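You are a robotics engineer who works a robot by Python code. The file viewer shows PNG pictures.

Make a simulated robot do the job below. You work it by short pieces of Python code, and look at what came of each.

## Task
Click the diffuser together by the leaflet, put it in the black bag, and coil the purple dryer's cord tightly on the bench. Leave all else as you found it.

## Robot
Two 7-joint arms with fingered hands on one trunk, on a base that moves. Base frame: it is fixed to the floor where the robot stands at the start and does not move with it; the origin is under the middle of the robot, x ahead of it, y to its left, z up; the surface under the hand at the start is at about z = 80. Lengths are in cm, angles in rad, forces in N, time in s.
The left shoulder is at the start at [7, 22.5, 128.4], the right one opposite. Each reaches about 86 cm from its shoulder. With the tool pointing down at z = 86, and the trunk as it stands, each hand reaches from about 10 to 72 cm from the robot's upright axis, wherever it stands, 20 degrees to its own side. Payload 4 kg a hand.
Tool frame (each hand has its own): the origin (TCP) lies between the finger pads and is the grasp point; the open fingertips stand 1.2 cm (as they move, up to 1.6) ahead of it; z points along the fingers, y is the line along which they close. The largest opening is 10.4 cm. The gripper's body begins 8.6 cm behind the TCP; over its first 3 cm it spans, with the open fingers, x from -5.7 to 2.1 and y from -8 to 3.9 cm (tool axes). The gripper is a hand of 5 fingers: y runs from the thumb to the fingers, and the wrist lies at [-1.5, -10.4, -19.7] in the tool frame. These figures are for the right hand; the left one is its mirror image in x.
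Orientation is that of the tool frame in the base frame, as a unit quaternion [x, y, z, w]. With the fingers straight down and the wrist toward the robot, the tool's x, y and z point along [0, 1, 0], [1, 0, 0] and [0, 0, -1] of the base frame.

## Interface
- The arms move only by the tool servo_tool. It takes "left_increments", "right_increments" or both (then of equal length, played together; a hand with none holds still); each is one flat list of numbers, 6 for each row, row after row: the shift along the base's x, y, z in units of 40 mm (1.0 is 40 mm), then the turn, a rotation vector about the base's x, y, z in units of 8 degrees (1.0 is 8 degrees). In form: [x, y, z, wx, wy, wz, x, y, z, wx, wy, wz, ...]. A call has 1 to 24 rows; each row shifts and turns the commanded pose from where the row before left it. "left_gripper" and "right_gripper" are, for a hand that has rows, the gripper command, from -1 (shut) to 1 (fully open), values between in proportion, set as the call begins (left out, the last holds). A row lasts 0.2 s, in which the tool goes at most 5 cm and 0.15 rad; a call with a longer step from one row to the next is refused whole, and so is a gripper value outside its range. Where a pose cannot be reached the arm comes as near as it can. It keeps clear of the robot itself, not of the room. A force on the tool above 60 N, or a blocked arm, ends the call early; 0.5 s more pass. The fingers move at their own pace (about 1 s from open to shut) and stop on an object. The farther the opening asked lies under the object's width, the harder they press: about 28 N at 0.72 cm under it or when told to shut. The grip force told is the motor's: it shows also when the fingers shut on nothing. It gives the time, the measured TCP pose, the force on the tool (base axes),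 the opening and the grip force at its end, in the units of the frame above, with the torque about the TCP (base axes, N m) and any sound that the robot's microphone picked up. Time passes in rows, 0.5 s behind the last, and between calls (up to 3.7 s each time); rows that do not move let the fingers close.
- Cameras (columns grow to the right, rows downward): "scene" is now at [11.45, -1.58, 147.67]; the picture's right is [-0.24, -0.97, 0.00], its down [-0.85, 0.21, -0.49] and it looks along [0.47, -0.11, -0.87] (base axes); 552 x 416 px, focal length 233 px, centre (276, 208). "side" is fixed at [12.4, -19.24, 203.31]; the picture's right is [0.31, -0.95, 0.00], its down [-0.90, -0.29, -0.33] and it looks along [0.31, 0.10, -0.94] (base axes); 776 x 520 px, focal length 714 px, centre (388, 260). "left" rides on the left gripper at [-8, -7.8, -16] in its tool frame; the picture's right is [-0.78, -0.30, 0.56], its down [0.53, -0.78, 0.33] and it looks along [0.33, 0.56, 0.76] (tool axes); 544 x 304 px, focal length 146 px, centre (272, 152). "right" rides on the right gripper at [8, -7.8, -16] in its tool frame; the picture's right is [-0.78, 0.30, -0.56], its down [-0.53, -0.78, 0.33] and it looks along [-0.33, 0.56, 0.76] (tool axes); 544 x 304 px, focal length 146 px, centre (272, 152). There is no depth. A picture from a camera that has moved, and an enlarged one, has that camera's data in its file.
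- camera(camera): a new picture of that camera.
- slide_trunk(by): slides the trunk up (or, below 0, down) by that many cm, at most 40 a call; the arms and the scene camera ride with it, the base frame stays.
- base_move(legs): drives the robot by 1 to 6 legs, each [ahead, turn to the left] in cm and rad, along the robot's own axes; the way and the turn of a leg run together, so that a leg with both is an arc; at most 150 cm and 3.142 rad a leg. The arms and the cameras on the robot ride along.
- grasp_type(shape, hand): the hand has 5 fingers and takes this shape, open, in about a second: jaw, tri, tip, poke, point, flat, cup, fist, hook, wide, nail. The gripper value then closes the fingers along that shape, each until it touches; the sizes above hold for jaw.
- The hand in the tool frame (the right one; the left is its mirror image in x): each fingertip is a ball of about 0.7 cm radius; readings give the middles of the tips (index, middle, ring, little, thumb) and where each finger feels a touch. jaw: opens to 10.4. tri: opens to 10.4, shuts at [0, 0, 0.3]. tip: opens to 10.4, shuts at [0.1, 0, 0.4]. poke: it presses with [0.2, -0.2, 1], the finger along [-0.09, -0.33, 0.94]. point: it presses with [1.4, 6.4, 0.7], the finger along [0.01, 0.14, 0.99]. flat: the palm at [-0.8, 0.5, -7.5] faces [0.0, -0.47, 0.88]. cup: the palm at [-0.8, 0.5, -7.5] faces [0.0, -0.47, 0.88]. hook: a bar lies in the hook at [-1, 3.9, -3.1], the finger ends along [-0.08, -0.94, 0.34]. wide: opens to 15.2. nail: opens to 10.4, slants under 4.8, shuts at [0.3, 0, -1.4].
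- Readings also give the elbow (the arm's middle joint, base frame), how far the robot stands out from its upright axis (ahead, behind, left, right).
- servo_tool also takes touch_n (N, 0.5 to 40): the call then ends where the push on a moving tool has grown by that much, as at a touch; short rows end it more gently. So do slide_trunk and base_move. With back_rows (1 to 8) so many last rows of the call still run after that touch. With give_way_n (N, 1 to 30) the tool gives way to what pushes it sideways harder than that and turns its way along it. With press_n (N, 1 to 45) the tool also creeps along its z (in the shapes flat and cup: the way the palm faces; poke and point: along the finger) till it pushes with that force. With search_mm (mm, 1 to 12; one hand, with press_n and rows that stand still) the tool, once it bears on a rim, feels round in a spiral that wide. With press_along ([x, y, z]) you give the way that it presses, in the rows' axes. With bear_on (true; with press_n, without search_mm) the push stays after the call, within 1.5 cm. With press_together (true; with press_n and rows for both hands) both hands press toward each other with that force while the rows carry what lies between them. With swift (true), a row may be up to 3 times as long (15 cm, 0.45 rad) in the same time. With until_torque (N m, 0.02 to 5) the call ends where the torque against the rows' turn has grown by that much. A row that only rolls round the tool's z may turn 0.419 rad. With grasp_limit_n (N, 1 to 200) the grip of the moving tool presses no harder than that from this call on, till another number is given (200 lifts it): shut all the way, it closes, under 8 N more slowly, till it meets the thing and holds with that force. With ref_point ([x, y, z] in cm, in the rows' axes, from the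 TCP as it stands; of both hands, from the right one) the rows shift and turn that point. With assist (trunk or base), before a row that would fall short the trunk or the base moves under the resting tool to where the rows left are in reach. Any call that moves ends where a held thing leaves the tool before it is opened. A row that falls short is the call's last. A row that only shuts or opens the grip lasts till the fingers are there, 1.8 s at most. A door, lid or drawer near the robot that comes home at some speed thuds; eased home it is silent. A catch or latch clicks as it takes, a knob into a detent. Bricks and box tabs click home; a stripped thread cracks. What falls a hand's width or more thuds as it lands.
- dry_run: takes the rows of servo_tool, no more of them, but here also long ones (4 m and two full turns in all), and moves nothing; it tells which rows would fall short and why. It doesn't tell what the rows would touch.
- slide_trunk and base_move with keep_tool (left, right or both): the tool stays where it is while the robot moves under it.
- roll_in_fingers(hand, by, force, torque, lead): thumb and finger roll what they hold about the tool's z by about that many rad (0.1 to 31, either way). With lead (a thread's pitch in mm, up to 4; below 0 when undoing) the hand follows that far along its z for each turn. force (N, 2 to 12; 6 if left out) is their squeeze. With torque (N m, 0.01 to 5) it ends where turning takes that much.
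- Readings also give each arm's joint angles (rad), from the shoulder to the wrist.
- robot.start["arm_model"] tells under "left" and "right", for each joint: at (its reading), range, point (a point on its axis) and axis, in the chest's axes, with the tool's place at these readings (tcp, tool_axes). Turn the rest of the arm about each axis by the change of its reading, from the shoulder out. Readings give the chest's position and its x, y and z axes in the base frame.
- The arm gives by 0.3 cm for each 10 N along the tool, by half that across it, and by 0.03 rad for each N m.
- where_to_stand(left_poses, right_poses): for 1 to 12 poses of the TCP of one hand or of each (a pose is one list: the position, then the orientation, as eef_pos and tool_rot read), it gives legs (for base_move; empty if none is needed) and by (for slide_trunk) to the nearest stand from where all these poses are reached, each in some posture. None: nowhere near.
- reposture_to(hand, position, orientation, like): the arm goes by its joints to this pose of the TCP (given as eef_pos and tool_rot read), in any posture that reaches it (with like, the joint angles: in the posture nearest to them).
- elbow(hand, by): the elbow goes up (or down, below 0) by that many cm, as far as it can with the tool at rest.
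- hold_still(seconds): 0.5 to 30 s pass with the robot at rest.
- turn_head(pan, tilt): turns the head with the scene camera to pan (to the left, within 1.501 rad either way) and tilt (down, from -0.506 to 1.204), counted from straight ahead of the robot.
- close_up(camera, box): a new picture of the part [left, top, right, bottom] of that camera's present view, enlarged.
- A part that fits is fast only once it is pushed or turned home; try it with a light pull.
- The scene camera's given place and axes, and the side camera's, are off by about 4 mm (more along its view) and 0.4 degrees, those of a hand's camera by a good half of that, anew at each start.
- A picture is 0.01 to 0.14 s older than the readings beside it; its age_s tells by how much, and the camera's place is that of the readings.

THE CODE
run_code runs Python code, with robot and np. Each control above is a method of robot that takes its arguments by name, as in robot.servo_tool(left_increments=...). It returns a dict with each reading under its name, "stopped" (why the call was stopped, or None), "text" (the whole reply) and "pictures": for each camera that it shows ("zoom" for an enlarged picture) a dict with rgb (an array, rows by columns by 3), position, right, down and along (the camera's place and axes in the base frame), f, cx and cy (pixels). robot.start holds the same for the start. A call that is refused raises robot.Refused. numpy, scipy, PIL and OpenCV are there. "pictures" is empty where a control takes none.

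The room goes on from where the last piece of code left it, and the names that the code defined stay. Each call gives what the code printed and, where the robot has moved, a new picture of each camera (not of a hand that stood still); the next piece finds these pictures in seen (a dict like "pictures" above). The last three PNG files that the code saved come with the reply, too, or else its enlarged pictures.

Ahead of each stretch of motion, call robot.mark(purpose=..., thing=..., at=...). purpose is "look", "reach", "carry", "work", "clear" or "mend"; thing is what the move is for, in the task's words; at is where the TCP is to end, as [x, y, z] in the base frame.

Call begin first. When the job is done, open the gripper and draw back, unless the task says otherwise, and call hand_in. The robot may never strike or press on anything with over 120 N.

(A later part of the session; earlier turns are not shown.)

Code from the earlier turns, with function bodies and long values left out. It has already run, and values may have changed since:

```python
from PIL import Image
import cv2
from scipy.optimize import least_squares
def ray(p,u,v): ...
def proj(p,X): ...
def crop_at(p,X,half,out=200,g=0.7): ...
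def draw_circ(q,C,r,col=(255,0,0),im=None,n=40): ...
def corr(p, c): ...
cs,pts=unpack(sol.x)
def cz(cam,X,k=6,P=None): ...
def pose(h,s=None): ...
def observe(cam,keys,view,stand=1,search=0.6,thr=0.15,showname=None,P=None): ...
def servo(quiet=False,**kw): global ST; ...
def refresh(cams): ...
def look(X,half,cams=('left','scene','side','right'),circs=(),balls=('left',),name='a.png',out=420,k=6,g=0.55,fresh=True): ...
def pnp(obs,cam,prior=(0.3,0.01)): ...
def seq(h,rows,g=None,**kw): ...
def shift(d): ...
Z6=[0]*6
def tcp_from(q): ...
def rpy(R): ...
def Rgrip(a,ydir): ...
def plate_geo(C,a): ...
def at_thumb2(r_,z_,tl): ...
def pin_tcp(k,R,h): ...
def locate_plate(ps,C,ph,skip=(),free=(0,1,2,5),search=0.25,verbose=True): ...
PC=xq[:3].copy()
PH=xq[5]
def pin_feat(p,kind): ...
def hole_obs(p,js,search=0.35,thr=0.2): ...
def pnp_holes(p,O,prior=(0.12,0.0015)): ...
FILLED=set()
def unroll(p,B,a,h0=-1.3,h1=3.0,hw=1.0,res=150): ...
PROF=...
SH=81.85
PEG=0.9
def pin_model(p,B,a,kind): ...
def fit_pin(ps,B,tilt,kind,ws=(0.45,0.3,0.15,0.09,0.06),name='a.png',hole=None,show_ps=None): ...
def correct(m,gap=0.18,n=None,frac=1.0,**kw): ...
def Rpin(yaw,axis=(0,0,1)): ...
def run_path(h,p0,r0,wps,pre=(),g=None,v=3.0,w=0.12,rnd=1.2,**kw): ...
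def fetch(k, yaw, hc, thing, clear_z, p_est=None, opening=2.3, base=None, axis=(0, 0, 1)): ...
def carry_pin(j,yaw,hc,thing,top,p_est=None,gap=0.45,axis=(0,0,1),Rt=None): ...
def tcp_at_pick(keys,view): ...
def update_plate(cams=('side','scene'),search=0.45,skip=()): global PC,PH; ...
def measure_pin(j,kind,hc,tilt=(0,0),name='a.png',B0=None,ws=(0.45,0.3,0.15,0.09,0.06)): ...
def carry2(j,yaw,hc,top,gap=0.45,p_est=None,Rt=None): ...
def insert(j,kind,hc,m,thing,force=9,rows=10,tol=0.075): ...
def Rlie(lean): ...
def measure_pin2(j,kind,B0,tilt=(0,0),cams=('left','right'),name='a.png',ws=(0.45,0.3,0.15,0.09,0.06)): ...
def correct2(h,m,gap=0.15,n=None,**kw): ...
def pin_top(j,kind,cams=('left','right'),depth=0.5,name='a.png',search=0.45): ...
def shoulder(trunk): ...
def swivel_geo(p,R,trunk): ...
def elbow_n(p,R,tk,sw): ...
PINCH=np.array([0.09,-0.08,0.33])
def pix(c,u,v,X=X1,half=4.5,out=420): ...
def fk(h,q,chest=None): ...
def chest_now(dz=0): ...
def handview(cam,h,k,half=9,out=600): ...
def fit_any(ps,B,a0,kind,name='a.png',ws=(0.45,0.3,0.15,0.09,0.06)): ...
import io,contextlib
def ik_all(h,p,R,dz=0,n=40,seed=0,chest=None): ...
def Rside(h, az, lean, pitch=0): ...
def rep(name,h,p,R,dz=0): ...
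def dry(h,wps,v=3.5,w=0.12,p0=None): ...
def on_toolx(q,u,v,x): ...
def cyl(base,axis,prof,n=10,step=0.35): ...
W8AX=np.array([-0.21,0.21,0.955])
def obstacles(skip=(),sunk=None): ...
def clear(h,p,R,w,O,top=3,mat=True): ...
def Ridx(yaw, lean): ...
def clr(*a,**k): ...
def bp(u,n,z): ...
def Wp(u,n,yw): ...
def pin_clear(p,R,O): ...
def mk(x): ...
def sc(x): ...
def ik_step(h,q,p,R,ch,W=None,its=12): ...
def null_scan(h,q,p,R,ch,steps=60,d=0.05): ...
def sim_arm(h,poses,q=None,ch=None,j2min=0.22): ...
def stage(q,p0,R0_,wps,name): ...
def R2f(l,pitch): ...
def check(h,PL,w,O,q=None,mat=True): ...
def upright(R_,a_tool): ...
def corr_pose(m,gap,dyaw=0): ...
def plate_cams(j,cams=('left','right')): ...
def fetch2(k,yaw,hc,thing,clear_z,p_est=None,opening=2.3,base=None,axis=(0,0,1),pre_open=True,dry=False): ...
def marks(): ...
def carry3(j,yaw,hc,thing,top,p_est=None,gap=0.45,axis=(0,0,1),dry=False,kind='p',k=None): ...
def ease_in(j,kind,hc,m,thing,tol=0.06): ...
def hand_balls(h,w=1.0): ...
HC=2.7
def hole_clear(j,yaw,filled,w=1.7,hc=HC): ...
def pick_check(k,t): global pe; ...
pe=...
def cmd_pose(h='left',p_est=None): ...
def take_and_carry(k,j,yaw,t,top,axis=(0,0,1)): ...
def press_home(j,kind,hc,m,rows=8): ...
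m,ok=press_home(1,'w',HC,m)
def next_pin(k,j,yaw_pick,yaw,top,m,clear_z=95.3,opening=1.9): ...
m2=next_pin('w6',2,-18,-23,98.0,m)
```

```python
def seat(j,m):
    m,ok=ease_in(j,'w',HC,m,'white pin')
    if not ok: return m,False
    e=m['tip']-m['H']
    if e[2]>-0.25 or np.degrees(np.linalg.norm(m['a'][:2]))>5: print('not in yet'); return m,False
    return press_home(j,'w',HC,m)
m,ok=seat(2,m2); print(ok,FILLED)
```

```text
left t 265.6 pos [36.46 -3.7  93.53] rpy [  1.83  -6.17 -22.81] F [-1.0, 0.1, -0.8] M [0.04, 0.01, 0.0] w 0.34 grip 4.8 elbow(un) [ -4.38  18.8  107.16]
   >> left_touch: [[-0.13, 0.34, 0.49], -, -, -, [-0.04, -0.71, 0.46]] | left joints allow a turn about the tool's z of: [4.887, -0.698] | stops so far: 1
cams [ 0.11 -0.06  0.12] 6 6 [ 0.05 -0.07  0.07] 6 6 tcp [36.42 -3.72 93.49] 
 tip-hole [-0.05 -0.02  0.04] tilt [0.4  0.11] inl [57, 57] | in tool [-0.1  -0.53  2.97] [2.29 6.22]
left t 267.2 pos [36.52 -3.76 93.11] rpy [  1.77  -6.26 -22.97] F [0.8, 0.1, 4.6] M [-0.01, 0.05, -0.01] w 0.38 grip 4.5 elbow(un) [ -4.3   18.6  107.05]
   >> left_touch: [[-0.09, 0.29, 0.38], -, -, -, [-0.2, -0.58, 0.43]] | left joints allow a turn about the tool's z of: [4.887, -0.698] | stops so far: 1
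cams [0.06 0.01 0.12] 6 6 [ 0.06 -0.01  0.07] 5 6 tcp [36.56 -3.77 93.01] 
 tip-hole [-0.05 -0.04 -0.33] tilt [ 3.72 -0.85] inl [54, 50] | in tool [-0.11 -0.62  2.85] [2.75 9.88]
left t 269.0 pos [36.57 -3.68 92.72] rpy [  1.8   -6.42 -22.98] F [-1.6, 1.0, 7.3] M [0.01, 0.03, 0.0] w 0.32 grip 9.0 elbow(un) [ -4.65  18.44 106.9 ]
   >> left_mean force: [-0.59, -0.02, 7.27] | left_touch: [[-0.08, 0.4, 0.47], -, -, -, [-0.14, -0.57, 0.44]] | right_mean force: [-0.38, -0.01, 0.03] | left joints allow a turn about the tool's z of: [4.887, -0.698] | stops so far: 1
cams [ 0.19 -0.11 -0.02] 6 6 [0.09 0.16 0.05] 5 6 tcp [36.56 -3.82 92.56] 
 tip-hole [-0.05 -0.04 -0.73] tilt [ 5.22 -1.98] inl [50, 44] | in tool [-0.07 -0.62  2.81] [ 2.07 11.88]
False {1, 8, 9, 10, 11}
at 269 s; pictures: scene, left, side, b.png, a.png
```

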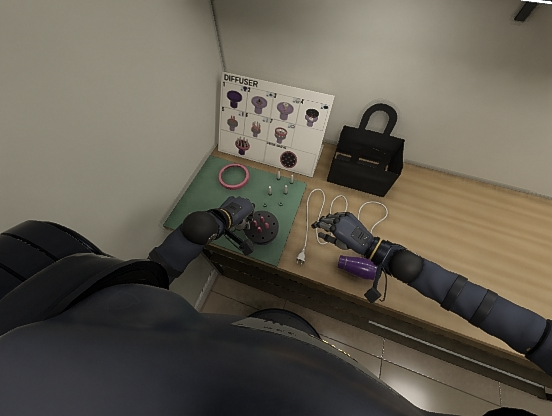

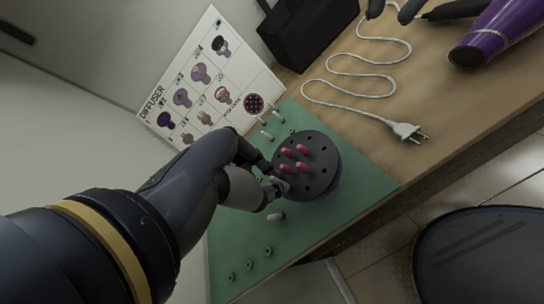

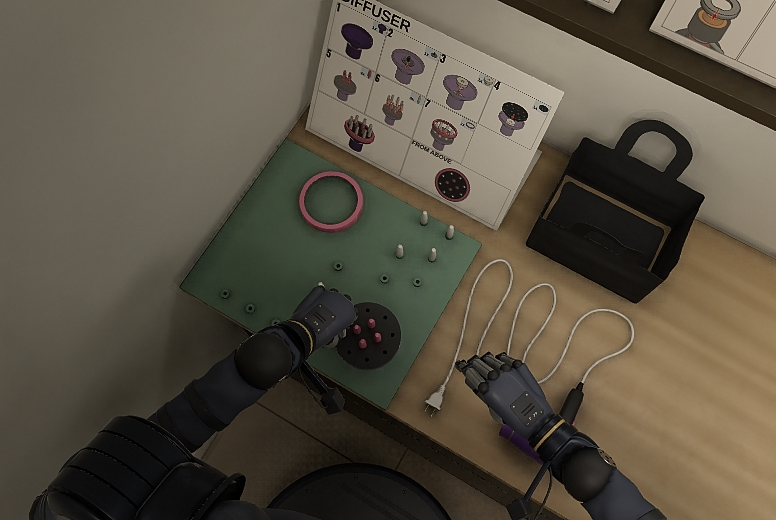

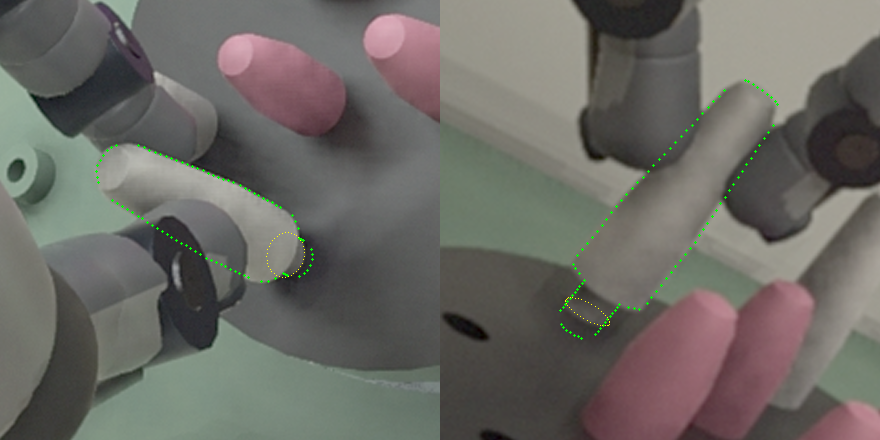

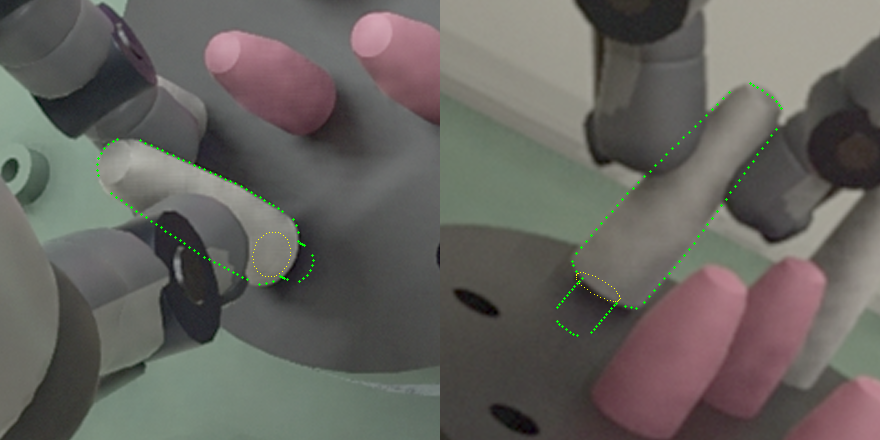

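```python
d=-m['a']*2.9*[1,1,0]
r=seq('left',[shift(d/2)]*2+[Z6]*5,press_n=10.5,press_along=[0,0,-1])
m=measure_pin(2,'w',HC,B0=m['H']+[0,0,0.05],ws=(0.25,0.15,0.09,0.06))
if 'snap' in r['text']: FILLED.add(2)
```

```text
left t 270.6 pos [36.34 -3.62 92.45] rpy [  1.74  -6.51 -22.97] F [-0.3, 0.7, 9.6] M [0.0, -0.01, -0.02] w 0.32 grip 8.6 elbow(un) [ -4.91  18.63 107.11]
   >> left_mean force: [-0.26, 0.58, 9.19] | left_touch: [[-0.1, 0.46, 0.38], -, -, -, [-0.17, -0.6, 0.37]] | right_mean force: [0.03, 0.0, -0.07] | left joints allow a turn about the tool's z of: [4.887, -0.698] | heard: snap | stops so far: 1
cams [ 0.22 -0.39  0.11] 6 6 [0.14 0.22 0.19] 3 6 tcp [36.37 -3.81 92.37] 
 tip-hole [ 0.05  0.   -0.99] tilt [ 1.6  -1.85] inl [46, 40] | in tool [ 0.05 -0.4   2.9 ] [0.87 8.17]
at 271 s; pictures: scene, side, a.png
```

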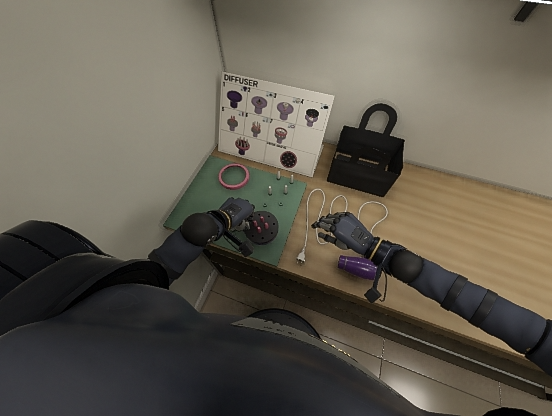

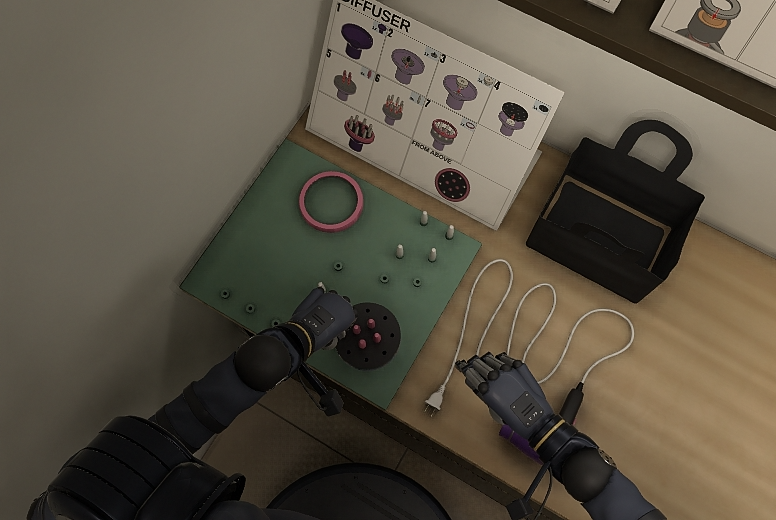

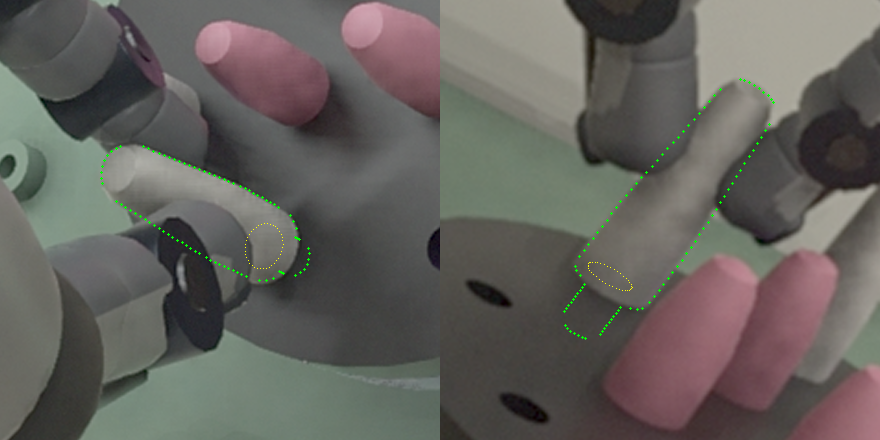

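```python
def press_home(j,kind,hc,m,rows=8):
    d=-m['a']*(hc+0.3)*[1,1,0]*0.8
    r=seq('left',[shift(d/2)]*2+[Z6]*rows,press_n=10.5,press_along=[0,0,-1],grasp_limit_n=9)
    m3=measure_pin(j,kind,hc,B0=m['H']+[0,0,0.05],ws=(0.25,0.15,0.09,0.06)); ok='snap' in r['text']
    if ok: FILLED.add(j)
    return m3,ok
def next_pin(k,j,yaw_pick,yaw,top,m,clear_z=95.3,opening=1.9,upd=True):
    r,t=fetch2(k,yaw_pick,HC,'white pin',clear_z,p_est=(m['tcp']+2*pose('left')[0])/3,opening=opening)
    if r is None or r['stopped']: return None
    pick_check(k,t)
    if upd: update_plate()
    if np.linalg.norm(t-pe)>0.45: print('far off'); return None
    return take_and_carry(k,j,yaw,t,top)
print(FILLED,PC,np.degrees(PH))
m2=next_pin('w3',0,-14,-14,96.0,m)
```

```text
{1, 2, 8, 9, 10, 11} [37.51 -7.51 89.53] 17.63179949894138
min clear ('g1', 0.96, [-0.2, -2.0, 0.9]) elbow n max 17.9 ik err 0.0
left t 273.9 pos [55.14 -7.46 84.88] rpy [  0.3   -4.45 -14.07] F [-0.2, -0.9, 0.2] M [0.03, -0.04, -0.01] w 2.05 grip 0.0 elbow(un) [ 13.3   12.63 103.52]
   >> left joints allow a turn about the tool's z of: [2.269, -0.698] | stops so far: 1
pe [55.22 -7.67 84.84] rms 0.014 ['w2', 'w3', 'w1', 'w4', 'hp1', 'hw5', 'hw6'] t-pe [0.05 0.07 0.05] tool [ 0.08  0.03 -0.05]
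plate [37.45 -7.52 89.53] [ 0.    0.   17.25] n 12 med 0.009
['left_gripper_width: 0.55', 'left_finger_force: 4.5', 'left_fingertips: [[-0.05, 0.91, 0.46], [0.88, -0.25, -5.42], [2.52, -0.63, -6.17], [3.59, -0.69, -6.7], [-0.04, -1.1, 0.22]]', 'left_touch: [[0.06, 0.38, 0.37], -, -, -, [-0.07, -0.47, 0.4]]']
min clear ('g8', 1.33, [-0.2, -1.5, 0.9]) elbow n max 14.7 ik err 0.01
pin clear (2.33, 'bowl')
left t 278.4 pos [41.43 -6.2  94.05] rpy [ -0.22  -4.77 -14.39] F [0.5, -0.5, 0.1] M [0.01, 0.03, 0.03] w 0.54 grip 4.6 elbow(un) [  1.49  14.54 103.99]
   >> left_touch: [[-0.04, 0.46, 0.38], -, -, -, [-0.03, -0.55, 0.39]] | left joints allow a turn about the tool's z of: [4.712, -0.698] | stops so far: 1
cams [0.23 0.09 0.05] 5 5 [0.05 0.03 0.07] 5 5 tcp [41.39 -6.25 93.87] 
 tip-hole [-0.04  0.1   0.4 ] tilt [ 1.26 -0.13] inl [58, 58] | in tool [ 0.04 -0.31  3.02] [0.05 5.98]
at 278 s; pictures: scene, left, side, a.png
```

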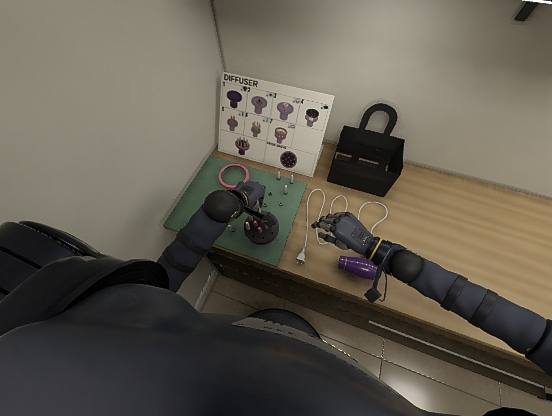

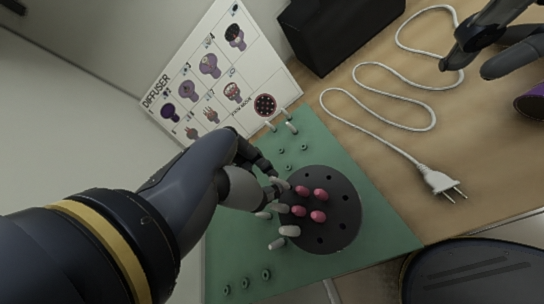

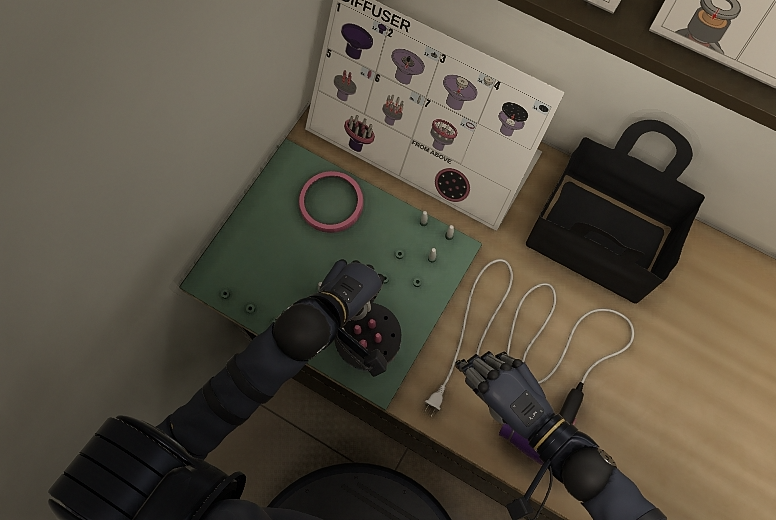

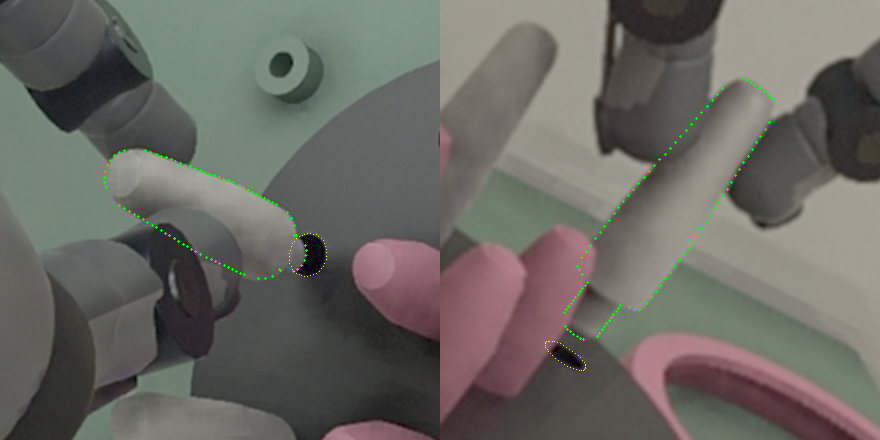

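```python
m,ok=seat(0,m2); print(ok,FILLED)
X=np.array([*pts['w8'][:2],SH])+W8AX*1.8
with contextlib.redirect_stdout(io.StringIO()):
    refresh(['left','scene','side']); o=observe('left',marks(),'v',thr=0.2); o2=observe('scene',marks(),'v',thr=0.2)
xl,e=pnp(o,'left',prior=(0.15,0.002)); xs,e2=pnp(o2,'scene',prior=(0.15,0.002)); print(len(o),e,len(o2),e2)
ps=[corr(cz('left',X,6),xl),corr(cz('scene',X,6),xs),cz('side',X,6)]
Image.fromarray(np.hstack([crop_at(p_,X,3.3,400,0.55)['rgb'] for p_ in ps])).save('c.png')
```

```text
left t 279.0 pos [41.29 -6.3  93.75] rpy [  0.07  -5.71 -14.4 ] F [-0.4, -0.2, 0.3] M [0.02, 0.02, 0.01] w 0.54 grip 4.8 elbow(un) [  0.89  14.58 104.19]
   >> left_touch: [[0.01, 0.37, 0.39], -, -, -, [-0.18, -0.52, 0.43]] | left joints allow a turn about the tool's z of: [4.712, -0.698] | stops so far: 1
cams [-0.06  0.03  0.06] 5 5 [0.04 0.02 0.05] 5 5 tcp [41.26 -6.38 93.63] 
 tip-hole [-0.12 -0.02  0.19] tilt [ 0.29 -0.32] inl [62, 52] | in tool [ 0.03 -0.33  2.99] [-0.08  6.1 ]
left t 280.5 pos [41.47 -6.24 92.99] rpy [  0.09  -5.87 -14.41] F [-0.2, 0.6, 5.1] M [-0.01, -0.05, 0.02] w 0.55 grip 5.1 elbow(un) [  1.17  14.71 103.89]
   >> left_touch: [[0.03, 0.48, 0.47], -, -, -, [-0.13, -0.52, 0.27]] | left joints allow a turn about the tool's z of: [4.712, -0.698] | stops so far: 1
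cams [ 0.16  0.09 -0.25] 4 4 [-0.08  0.07 -0.13] 4 5 tcp [41.16 -6.44 93.04] 
 tip-hole [ 0.02 -0.   -0.45] tilt [-2.06 -0.89] inl [50, 42] | in tool [ 0.15 -0.16  3.05] [-1.18  4.07]
left t 282.7 pos [41.59 -6.29 92.46] rpy [ -0.01  -6.37 -14.4 ] F [0.9, 0.2, 8.6] M [0.0, -0.04, 0.01] w 0.53 grip 8.9 elbow(un) [  0.74  14.69 103.98]
   >> left_mean force: [0.34, 0.18, 7.32] | left_touch: [[0.0, 0.48, 0.47], -, -, -, [-0.13, -0.36, 0.27]] | right_mean force: [0.09, 0.15, -0.19] | left joints allow a turn about the tool's z of: [4.712, -0.698] | heard: snap | stops so far: 1
cams [ 0.15  0.16 -0.25] 3 4 [-0.34  0.07  0.04] 2 5 tcp [41.21 -6.38 92.48] 
 tip-hole [ 0.04  0.08 -1.16] tilt [1.22 0.09] inl [53, 28] | in tool [ 0.2  -0.19  3.2 ] [0.5  7.51]
True {0, 1, 2, 8, 9, 10, 11}
10 0.02400776242580827 7 0.019367855058633834
at 283 s; pictures: scene, left, side, b.png, a.png, c.png
```

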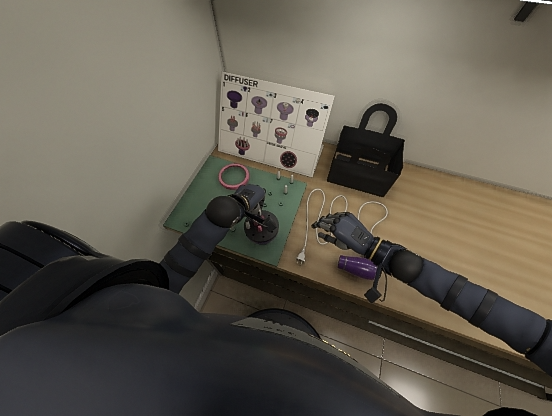

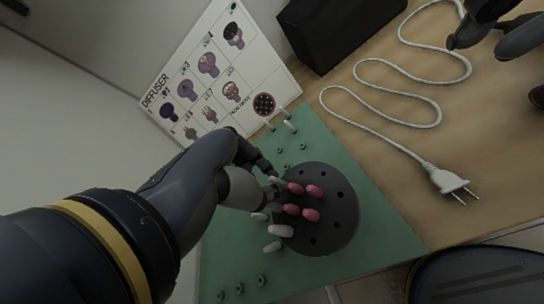

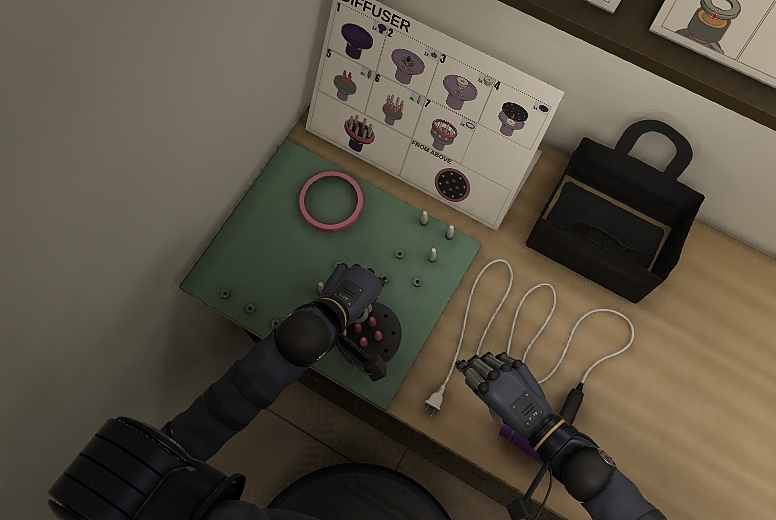

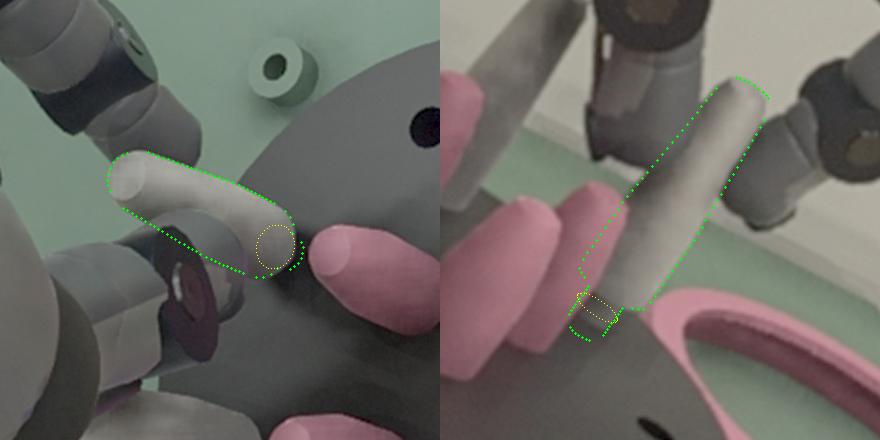

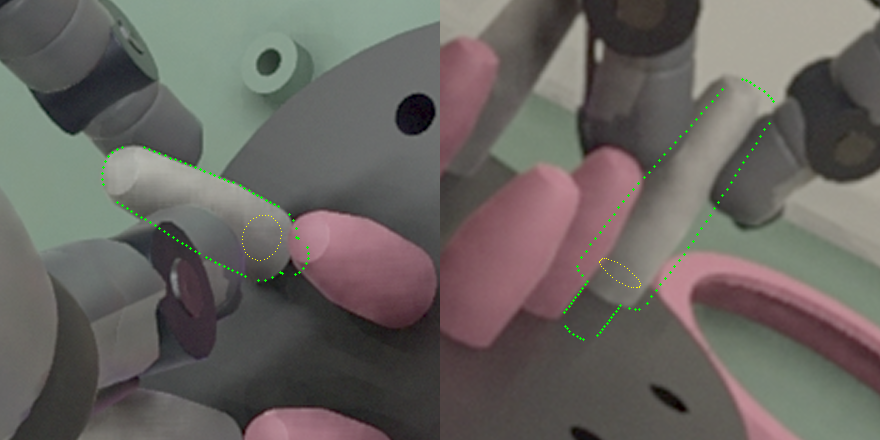

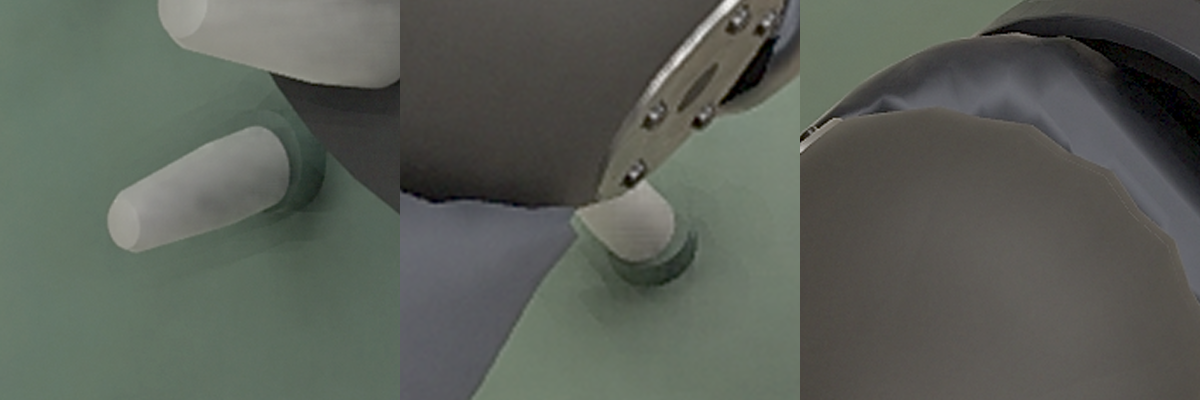

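```python
B8,a8,inl=fit_pin(ps[:2],np.array([*pts['w8'][:2],SH+0.15])+[-0.1,0.1,0],W8AX[:2]/W8AX[2],'w',name='c.png'); print(B8,a8,inl,B8+3.71*a8)
```

```text
[38.69  3.14 81.81] [-0.08  0.36  0.93] [48, 32] [38.38  4.47 85.26]
at 283 s; pictures: c.png
```

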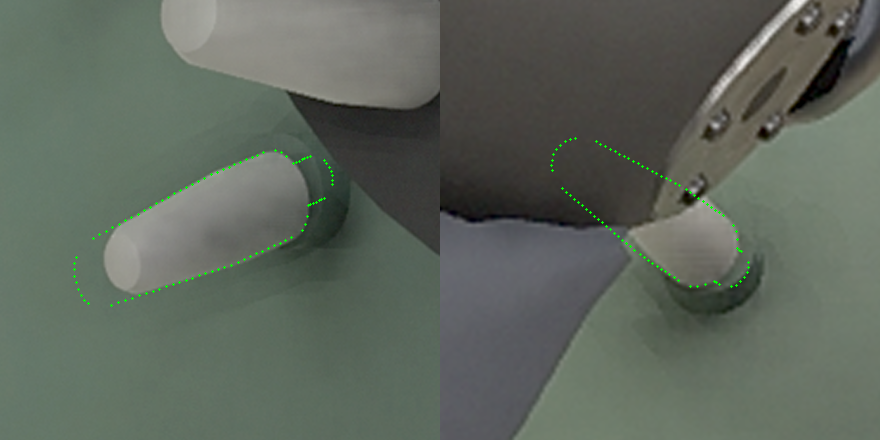

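```python
q=crop_at(ps[0],B8+a8*(3.71/2-0.6),3.3,440,0.55); o_,d_=ray(q,122,260); o_=np.array(o_); B0=np.array([38.68,3.17,81.97])
b=(o_-B0)@d_; s_=-b-np.sqrt(b*b-((o_-B0)@(o_-B0)-3.71**2)); T8=o_+d_*s_; print(T8)
a0=(T8-B0)/3.71
B8,a8,inl=fit_pin(ps[:2],B0,a0[:2]/a0[2],'w',name='c.png',ws=(0.15,0.09,0.06)); print(B8,a8,inl,B8+3.71*a8)
def cam_on_plate(p,j,x0=None,ws=(0.3,0.15,0.08),name=None):
    free=[k for k in range(12) if k not in FILLED and k!=j]
    O=hole_obs(p,free,search=0.6,thr=0.16)
    x=pnp_holes(p,O)[0] if len(O)>=2 else (np.zeros(6) if x0 is None else x0)
    im=cv2.GaussianBlur(np.asarray(p['rgb']).astype(np.float32),(0,0),0.8); f2=np.log(im+12); fp=pin_feat(p,'p')
    for w in ws:
        q=corr(p,x); M=[]
        bodies={k:(pts['g%d'%k],PROF['p' if k>7 else 'w'][-1,0]) for k in FILLED}
        for k in FILLED:
            kind='p' if k>7 else 'w'; P_,uv,n2,tag=pin_model(q,pts['g%d'%k],np.array([0,0,1.]),kind); keep=np.array([t in('side','top','sh') for t in tag])
            for k2,(B2,L2) in bodies.items():
                if k2==k: continue
                V=q['position']-P_; V/=np.linalg.norm(V,axis=1)[:,None]; s=((B2-P_)[:,:2]*V[:,:2]).sum(1)/(V[:,:2]**2).sum(1)
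                for ds_ in(-0.5,0,0.5):
                    Cc=P_+V*(s+ds_)[:,None]; keep&=~((s>0)&(np.linalg.norm((Cc-B2)[:,:2],axis=1)<0.68)&(Cc[:,2]<B2[2]+L2+0.1))
            Hh,Ww=p['rgb'].shape[:2]; keep&=(uv[:,0]>12)&(uv[:,0]<Ww-12)&(uv[:,1]>12)&(uv[:,1]<Hh-12)
            if keep.sum()<3: continue
            P_,uv,n2=P_[keep],uv[keep],n2[keep]; sc=q['f']/((pts['g%d'%k]-q['position'])@q['along'])
            ds=np.arange(-w*sc-1,w*sc+1.1,0.3); S=uv[:,None,:]+n2[:,None,:]*ds[None,:,None]-0.5
            V=cv2.remap(f2,S[...,0].astype(np.float32),S[...,1].astype(np.float32),cv2.INTER_CUBIC,borderMode=cv2.BORDER_REPLICATE)
            Gd=np.linalg.norm(np.gradient(V,axis=1)/0.3,axis=-1)/1.73; jj=Gd.argmax(1); g=Gd[np.arange(len(jj)),jj]; ok=(jj>0)&(jj<len(ds)-1)&(g>0.035)
            M.append((P_[ok],(uv+n2*ds[jj][:,None])[ok],n2[ok],sc))
        def f(u):
            q=corr(p,u); R=[((proj(q,P_)-t)*n).sum(1)/sc for P_,t,n,sc in M if len(P_)]
            for k,uv in O: R+=[(proj(q,pts['g%d'%k])-uv)*np.linalg.norm(pts['g%d'%k]-q['position'])/q['f']]*8
            return np.concatenate(R+[u[:3]/0.15*0.03,u[3:]/0.002*0.03])
        s=least_squares(f,x,loss='cauchy',f_scale=max(w/6,0.02),x_scale=[1,1,1,.03,.03,.03]); x=s.x
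    n=int((np.abs(s.fun[:-6])<0.035).sum())
    if name is not None:
        q=crop_at(corr(p,x),PC+[0,0,1.5],7,600,0.55)
        for k in FILLED:
            for u,w_ in pin_model(q,pts['g%d'%k],np.array([0,0,1.]),'p' if k>7 else 'w')[1]: cv2.circle(q['rgb'],(int(u),int(w_)),1,(0,255,0),-1)
        for k in free+[j]: draw_circ(q,pts['g%d'%k],0.35,(255,255,0))
        name.append(q['rgb'])
    return x,n,len(s.fun)-6
ims=[]
for c,k,X_ in(('left',3.4,PC+[0,0,1]),('right',5,PC+[0,0,1.5])):
    refresh([c]); print(c,cam_on_plate(cz(c,X_,k),3,name=ims))
Image.fromarray(np.hstack(ims)).save('a.png')
```

```text
[38.14  3.59 85.62]
[38.64  3.16 81.91] [-0.14  0.13  0.98] [62, 28] [38.14  3.66 85.55]
left (array([ 0.86,  0.9 , -0.31,  0.04, -0.03,  0.01]), 331, 442)
right (array([-1.43,  0.48, -0.57,  0.02,  0.04, -0.01]), 265, 388)
at 283 s; pictures: c.png, a.png
```

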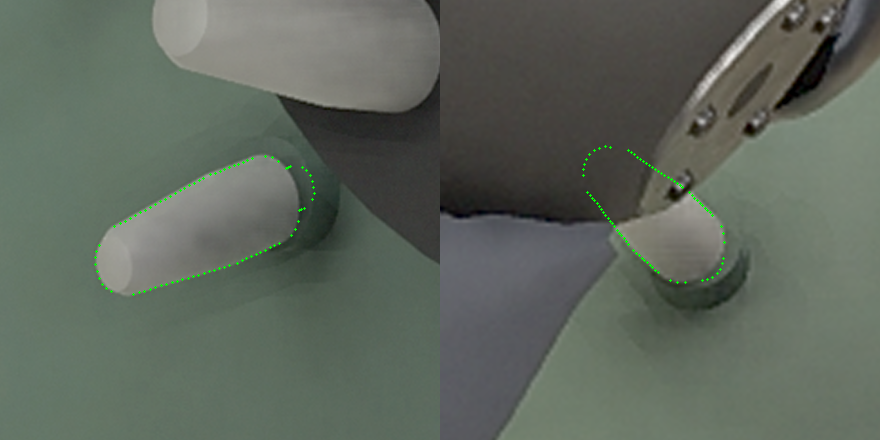

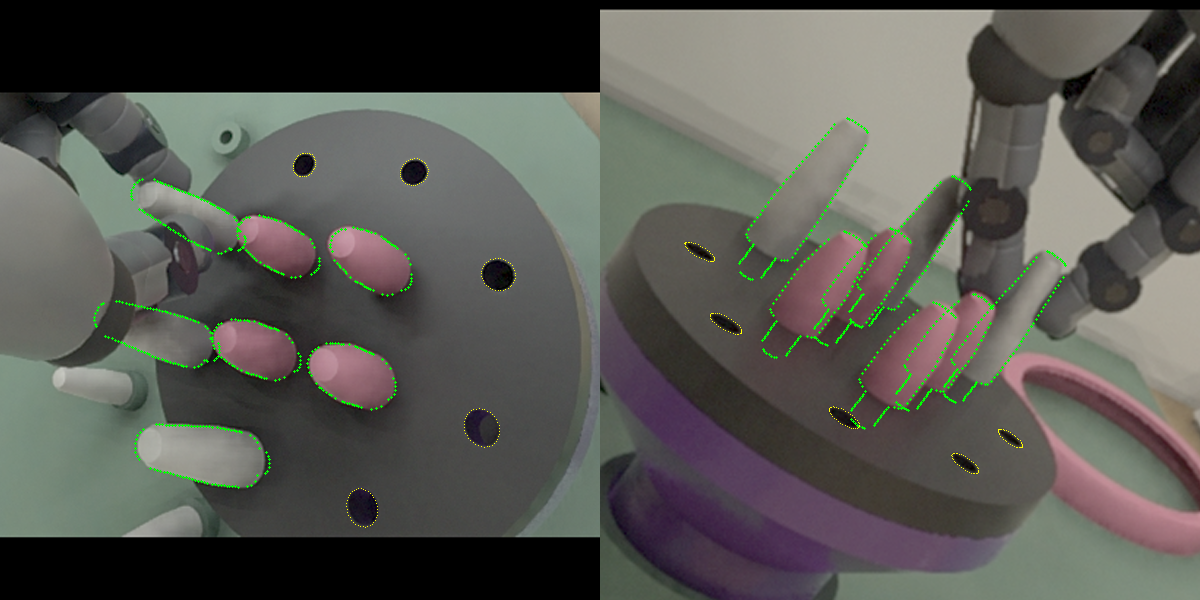

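```python
W8AX=a8
def measure_pin(j,kind,hc,tilt=(0,0),name='a.png',B0=None,ws=(0.45,0.3,0.15,0.09,0.06)):
    H=pts['g%d'%j]; refresh(['left','right'])
    pw=cz('left',PC+[0,0,1],3.4); xl,n1,n2=cam_on_plate(pw,j); pl=corr(cz('left',H+[0,0,2.2],5),xl)
    pw2=cz('right',PC+[0,0,1.5],5); xr,m1,m2=cam_on_plate(pw2,j); pr_=corr(cz('right',H+[0,0,2.2],6),xr)
    pc_,Rc_=tcp_from(corr(pw,xl))
    B=pc_+Rc_.apply(PINCH)-np.array([*tilt,1])*hc if B0 is None else np.array(B0)
    B,a,inl=fit_pin([pl,pr_],B,tilt,kind,name=name,hole=H,ws=ws); tip=B-PEG*a
    print('cams',np.degrees(xl[3:]).round(1),n1,n2,np.degrees(xr[3:]).round(1),m1,m2,'tcp',pc_,'\n tip-hole',tip-H,'tilt',np.degrees(a[:2]),'inl',inl,'| in tool',Rc_.inv().apply(B-pc_),np.degrees(Rc_.inv().apply(a)[:2]))
    return dict(B=B,a=a,tip=tip,tcp=pc_,R=Rc_,H=H,pl=pl,pr=pr_)
r,t=fetch2('w8',5,HC,'white pin',95.4,p_est=None,opening=2.1,base=B8,axis=a8)
if r is not None and not r['stopped']:
    pick_check('w8',t); update_plate()
    Z=look(B8+a8*2.3,3,cams=('left','scene','side'),name='a.png')
    print(rpy(Rpin(5,a8)))
```

```text
min clear ('g1', 1.49, [-0.2, -2.0, 0.9]) elbow n max 15.2 ik err 0.01
left t 285.4 pos [38.32  3.47 84.76] rpy [ -8.61 -11.48   6.83] F [0.2, 0.1, -0.4] M [0.0, -0.02, 0.0] w 2.36 grip 0.1 elbow(un) [ -8.55  12.76 106.77]
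   >> left joints allow a turn about the tool's z of: [1.047, -0.349] | stops so far: 1
pe [38.31  3.42 84.84] rms 0.033 ['w2', 'w1', 'w4', 'w7', 'hp1', 'hp3', 'hw3'] t-pe [-0.03  0.06  0.07] tool [ 0.05 -0.01 -0.08]
plate [37.44 -7.57 89.53] [ 0.    0.   18.16] n 10 med 0.009
[ -8.62 -11.86   6.61]
at 285 s; pictures: scene, left, side, a.png
```

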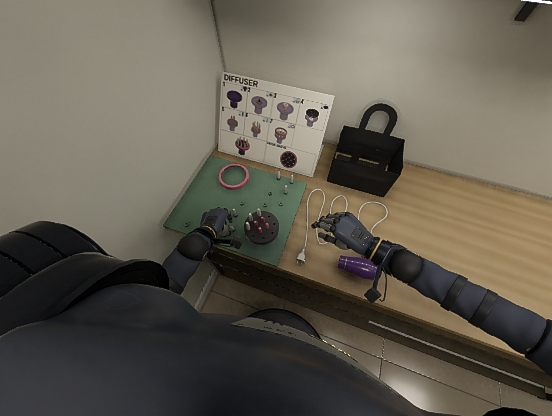

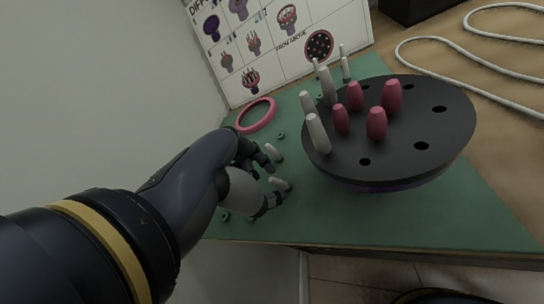

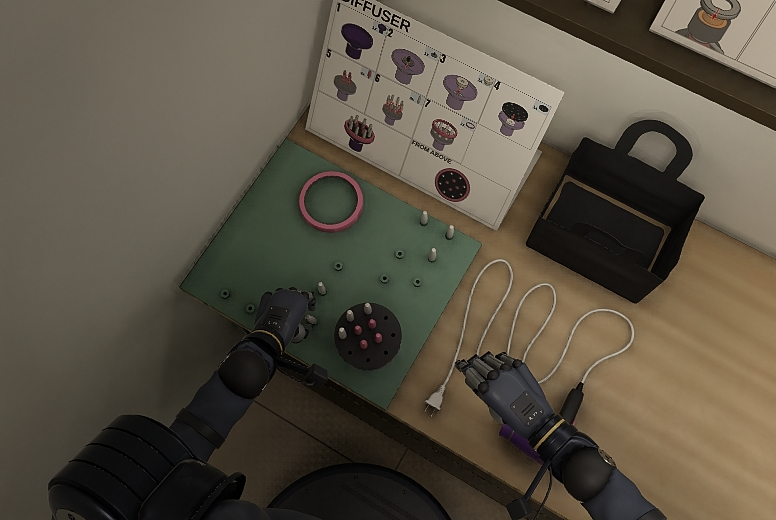

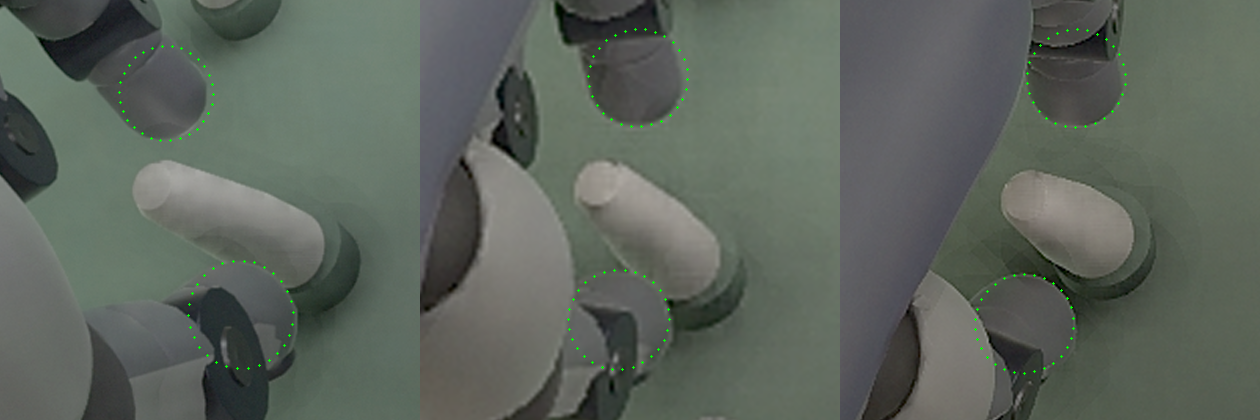

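```python
with contextlib.redirect_stdout(io.StringIO()): o=observe('left',marks(),'v',thr=0.2); o2=observe('scene',marks(),'v',thr=0.2)
xl,e=pnp(o,'left',prior=(0.15,0.002)); xs,e2=pnp(o2,'scene',prior=(0.15,0.002)); X=B8+a8*1.5
ps=[corr(cz('left',X,6),xl),corr(cz('scene',X,6),xs),cz('side',X,6)]
B8,a8,inl=fit_pin(ps,B8,a8[:2]/a8[2],'w',name='c.png',ws=(0.2,0.12,0.08,0.06)); print(B8,a8,inl)
t=B8+a8*HC-pose('left')[1].apply(PINCH); print(t-pe)
if np.linalg.norm(t-pe)<0.4: m2=take_and_carry('w8',3,4,t,97.6,axis=a8)
```

```text
[38.61  3.11 81.98] [-0.14  0.13  0.98] [52, 48, 72]
[-0.07 -0.    0.14]
['left_gripper_width: 1.08', 'left_finger_force: 5.2', 'left_fingertips: [[-0.17, 0.95, 0.33], [0.83, -0.37, -5.05], [2.47, -0.67, -5.77], [3.63, -0.74, -6.36], [-0.01, -0.99, 0.16]]', 'left_touch: [[-0.04, 0.54, 0.3], -, -, -, [-0.13, -0.43, 0.27]]']
min clear ('g2', 1.43, [0.0, 1.1, 0.4]) elbow n max 15.1 ik err 0.0
pin clear (0.89, 'g2')
left t 289.6 pos [33.83 -5.79 93.8 ] rpy [-0.23 -4.78  3.58] F [-0.6, -0.6, 0.8] M [-0.03, 0.0, -0.03] w 0.92 grip 5.1 elbow(un) [ -5.38  11.94 105.43]
   >> left_touch: [[-0.14, 0.61, 0.31], -, -, -, [-0.15, -0.37, 0.41]] | left joints allow a turn about the tool's z of: [5.585, -0.524] | stops so far: 1
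cams [ 0.1 -0.1  0. ] 301 418 [ 0.  -0.2 -0. ] 248 370 tcp [33.83 -5.71 93.68] 
 tip-hole [0.14 0.09 0.31] tilt [0.6  0.04] inl [53, 50] | in tool [ 0.08 -0.15  2.93] [-0.17  5.6 ]
at 290 s; pictures: scene, left, side, c.png, a.png
```

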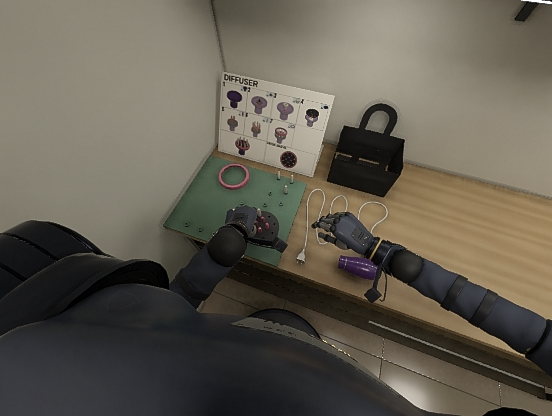

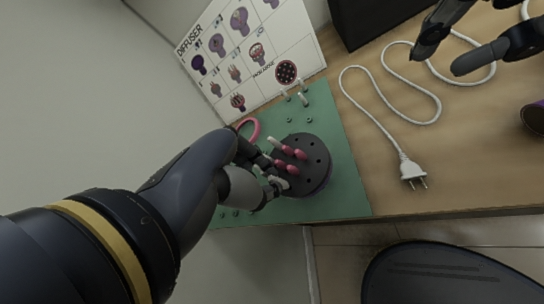

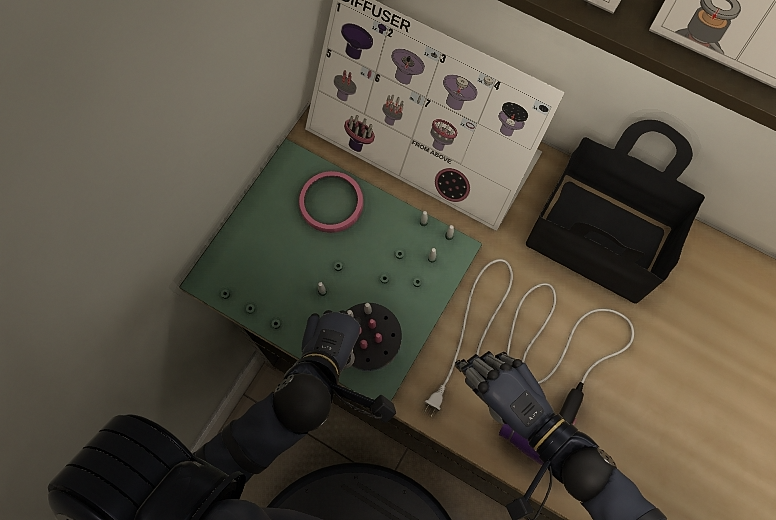

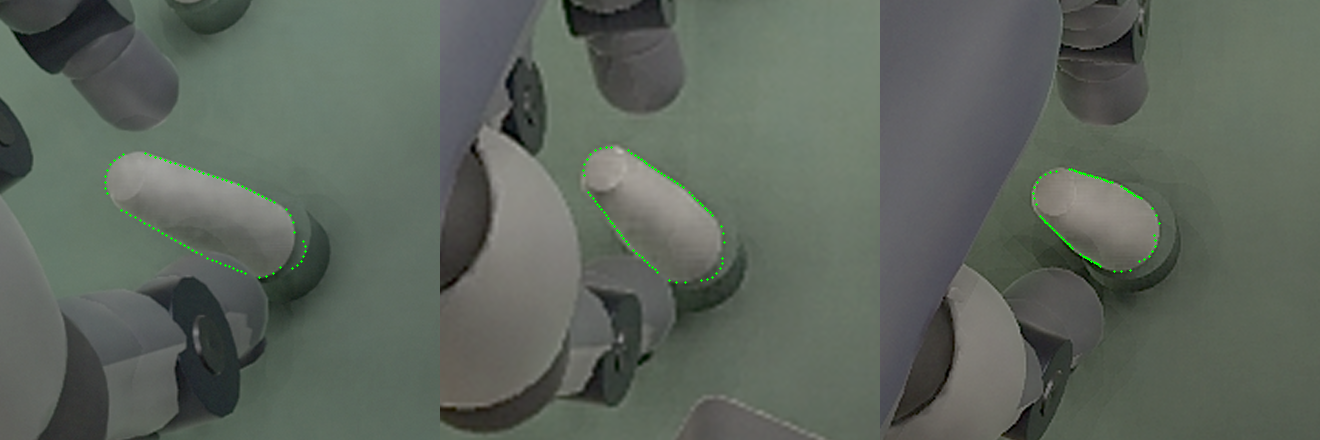

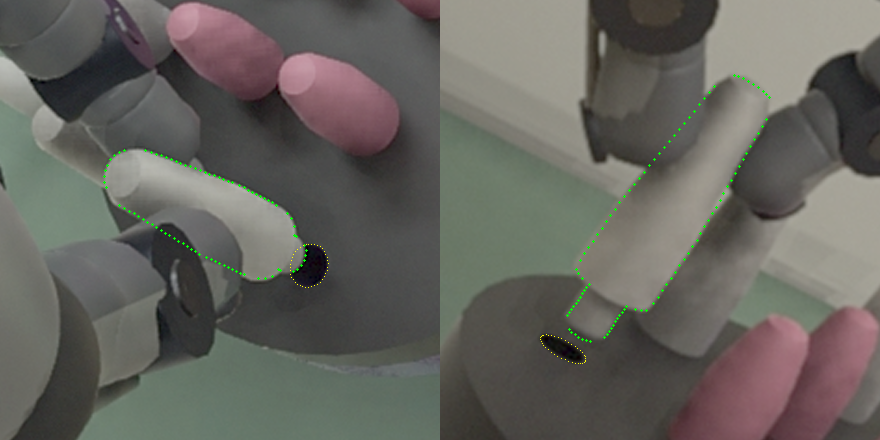

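```python
m,ok=seat(3,m2); print(ok,FILLED)
def next_pin(k,j,yaw_pick,yaw,top,m=None,clear_z=95.3,opening=1.9,upd=True):
    r,t=fetch2(k,yaw_pick,HC,'white pin',clear_z,p_est=None,opening=opening)
    if r is None or r['stopped']: return None
    pick_check(k,t)
    if upd: update_plate()
    if np.linalg.norm(t-pe)>0.45: print('far off'); return None
    return take_and_carry(k,j,yaw,t,top)
if ok: m2=next_pin('w4',7,0,0,96.3)
```

```text
left t 290.2 pos [33.57 -5.86 93.69] rpy [-0.34 -5.34  3.75] F [-0.4, 0.0, -0.4] M [0.0, 0.02, -0.01] w 0.95 grip 4.8 elbow(un) [ -5.65  11.87 105.31]
   >> left_touch: [[-0.08, 0.59, 0.25], -, -, -, [-0.1, -0.39, 0.24]] | left joints allow a turn about the tool's z of: [5.585, -0.524] | stops so far: 1
cams [ 0.2 -0.2 -0. ] 287 401 [ 0.  -0.1 -0.1] 268 376 tcp [33.63 -5.79 93.58] 
 tip-hole [-0.05 -0.11  0.21] tilt [0.4  0.89] inl [56, 57] | in tool [-0.01 -0.18  2.93] [0.69 5.94]
left t 291.7 pos [33.58 -5.7  93.08] rpy [-0.25 -5.26  3.74] F [-0.5, -0.4, 4.9] M [0.0, -0.01, 0.0] w 0.99 grip 4.8 elbow(un) [ -5.95  11.93 105.45]
   >> left_touch: [[-0.06, 0.6, 0.32], -, -, -, [-0.06, -0.38, 0.3]] | left joints allow a turn about the tool's z of: [5.585, -0.524] | stops so far: 1
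cams [-0.7 -0.5  0.9] 299 406 [-0.2 -0.5  1.2] 244 371 tcp [33.86 -5.89 92.91] 
 tip-hole [-0.02 -0.05 -0.32] tilt [ 3.72 -1.44] inl [53, 55] | in tool [ 0.06 -0.26  2.8 ] [-0.86  8.4 ]
left t 294.1 pos [33.47 -5.64 92.42] rpy [-0.35 -5.83  3.75] F [-0.5, -0.1, 10.3] M [0.0, -0.04, 0.04] w 0.78 grip 8.7 elbow(un) [ -6.43  11.83 105.55]
   >> left_mean force: [-0.23, -0.17, 7.49] | left_touch: [[-0.1, 0.65, 0.43], -, -, -, [-0.01, -0.43, 0.36]] | right_mean force: [0.13, -0.17, -0.19] | left joints allow a turn about the tool's z of: [5.585, -0.524] | heard: snap | stops so far: 1
cams [-0.9 -0.1  0.8] 267 391 [-0.  -0.5  1.6] 257 365 tcp [33.76 -5.83 92.24] 
 tip-hole [-0.   -0.05 -0.89] tilt [ 1.21 -0.22] inl [46, 44] | in tool [ 0.04 -0.18  2.69] [0.11 5.89]
True {0, 1, 2, 3, 8, 9, 10, 11}
min clear ('g0', 1.49, [0.0, 1.5, 0.4]) elbow n max 12.0 ik err 0.0
left t 297.5 pos [ 56.39 -13.37  84.8 ] rpy [ 0.16 -4.54  0.16] F [0.1, -0.3, 0.3] M [-0.02, 0.0, -0.04] w 2.03 grip 0.0 elbow(un) [ 18.35  11.65 105.14]
   >> left joints allow a turn about the tool's z of: [2.269, -1.222] | stops so far: 1
pe [ 56.46 -13.49  84.85] rms 0.013 ['w2', 'w4', 'hp1', 'hw5', 'hw6'] t-pe [0.   0.11 0.03] tool [ 0.11  0.01 -0.03]
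plate [37.45 -7.58 89.53] [ 0.    0.   18.33] n 7 med 0.007
['left_gripper_width: 0.44', 'left_finger_force: 5.0', 'left_fingertips: [[-0.14, 0.72, 0.54], [0.9, -0.39, -4.93], [2.46, -0.71, -5.9], [3.64, -0.82, -6.54], [-0.01, -1.23, 0.33]]', 'left_touch: [[-0.15, 0.34, 0.54], -, -, -, [0.03, -0.58, 0.35]]']
min clear ('g8', 1.63, [-0.2, -1.5, 0.9]) elbow n max 17.2 ik err 0.0
pin clear (2.29, 'g0')
left t 301.6 pos [41.2  -9.38 94.06] rpy [ 0.15 -4.7   0.24] F [1.3, 0.8, 0.2] M [-0.05, -0.02, -0.02] w 0.22 grip 5.4 elbow(un) [  6.89  17.4  104.24]
   >> left_touch: [[-0.1, 0.28, 0.47], -, -, -, [0.04, -0.57, 0.46]] | left joints allow a turn about the tool's z of: [4.712, -1.222] | stops so far: 1
cams [ 0.4 -0.8  0.3] 304 420 [ 0.1 -0.   0. ] 306 410 tcp [41.05 -9.47 93.88] 
 tip-hole [-0.16  0.04  0.42] tilt [-0.89 -1.07] inl [56, 62] | in tool [ 0.03 -0.38  3.  ] [-0.37  4.43]
at 302 s; pictures: scene, left, side, b.png, a.png
```

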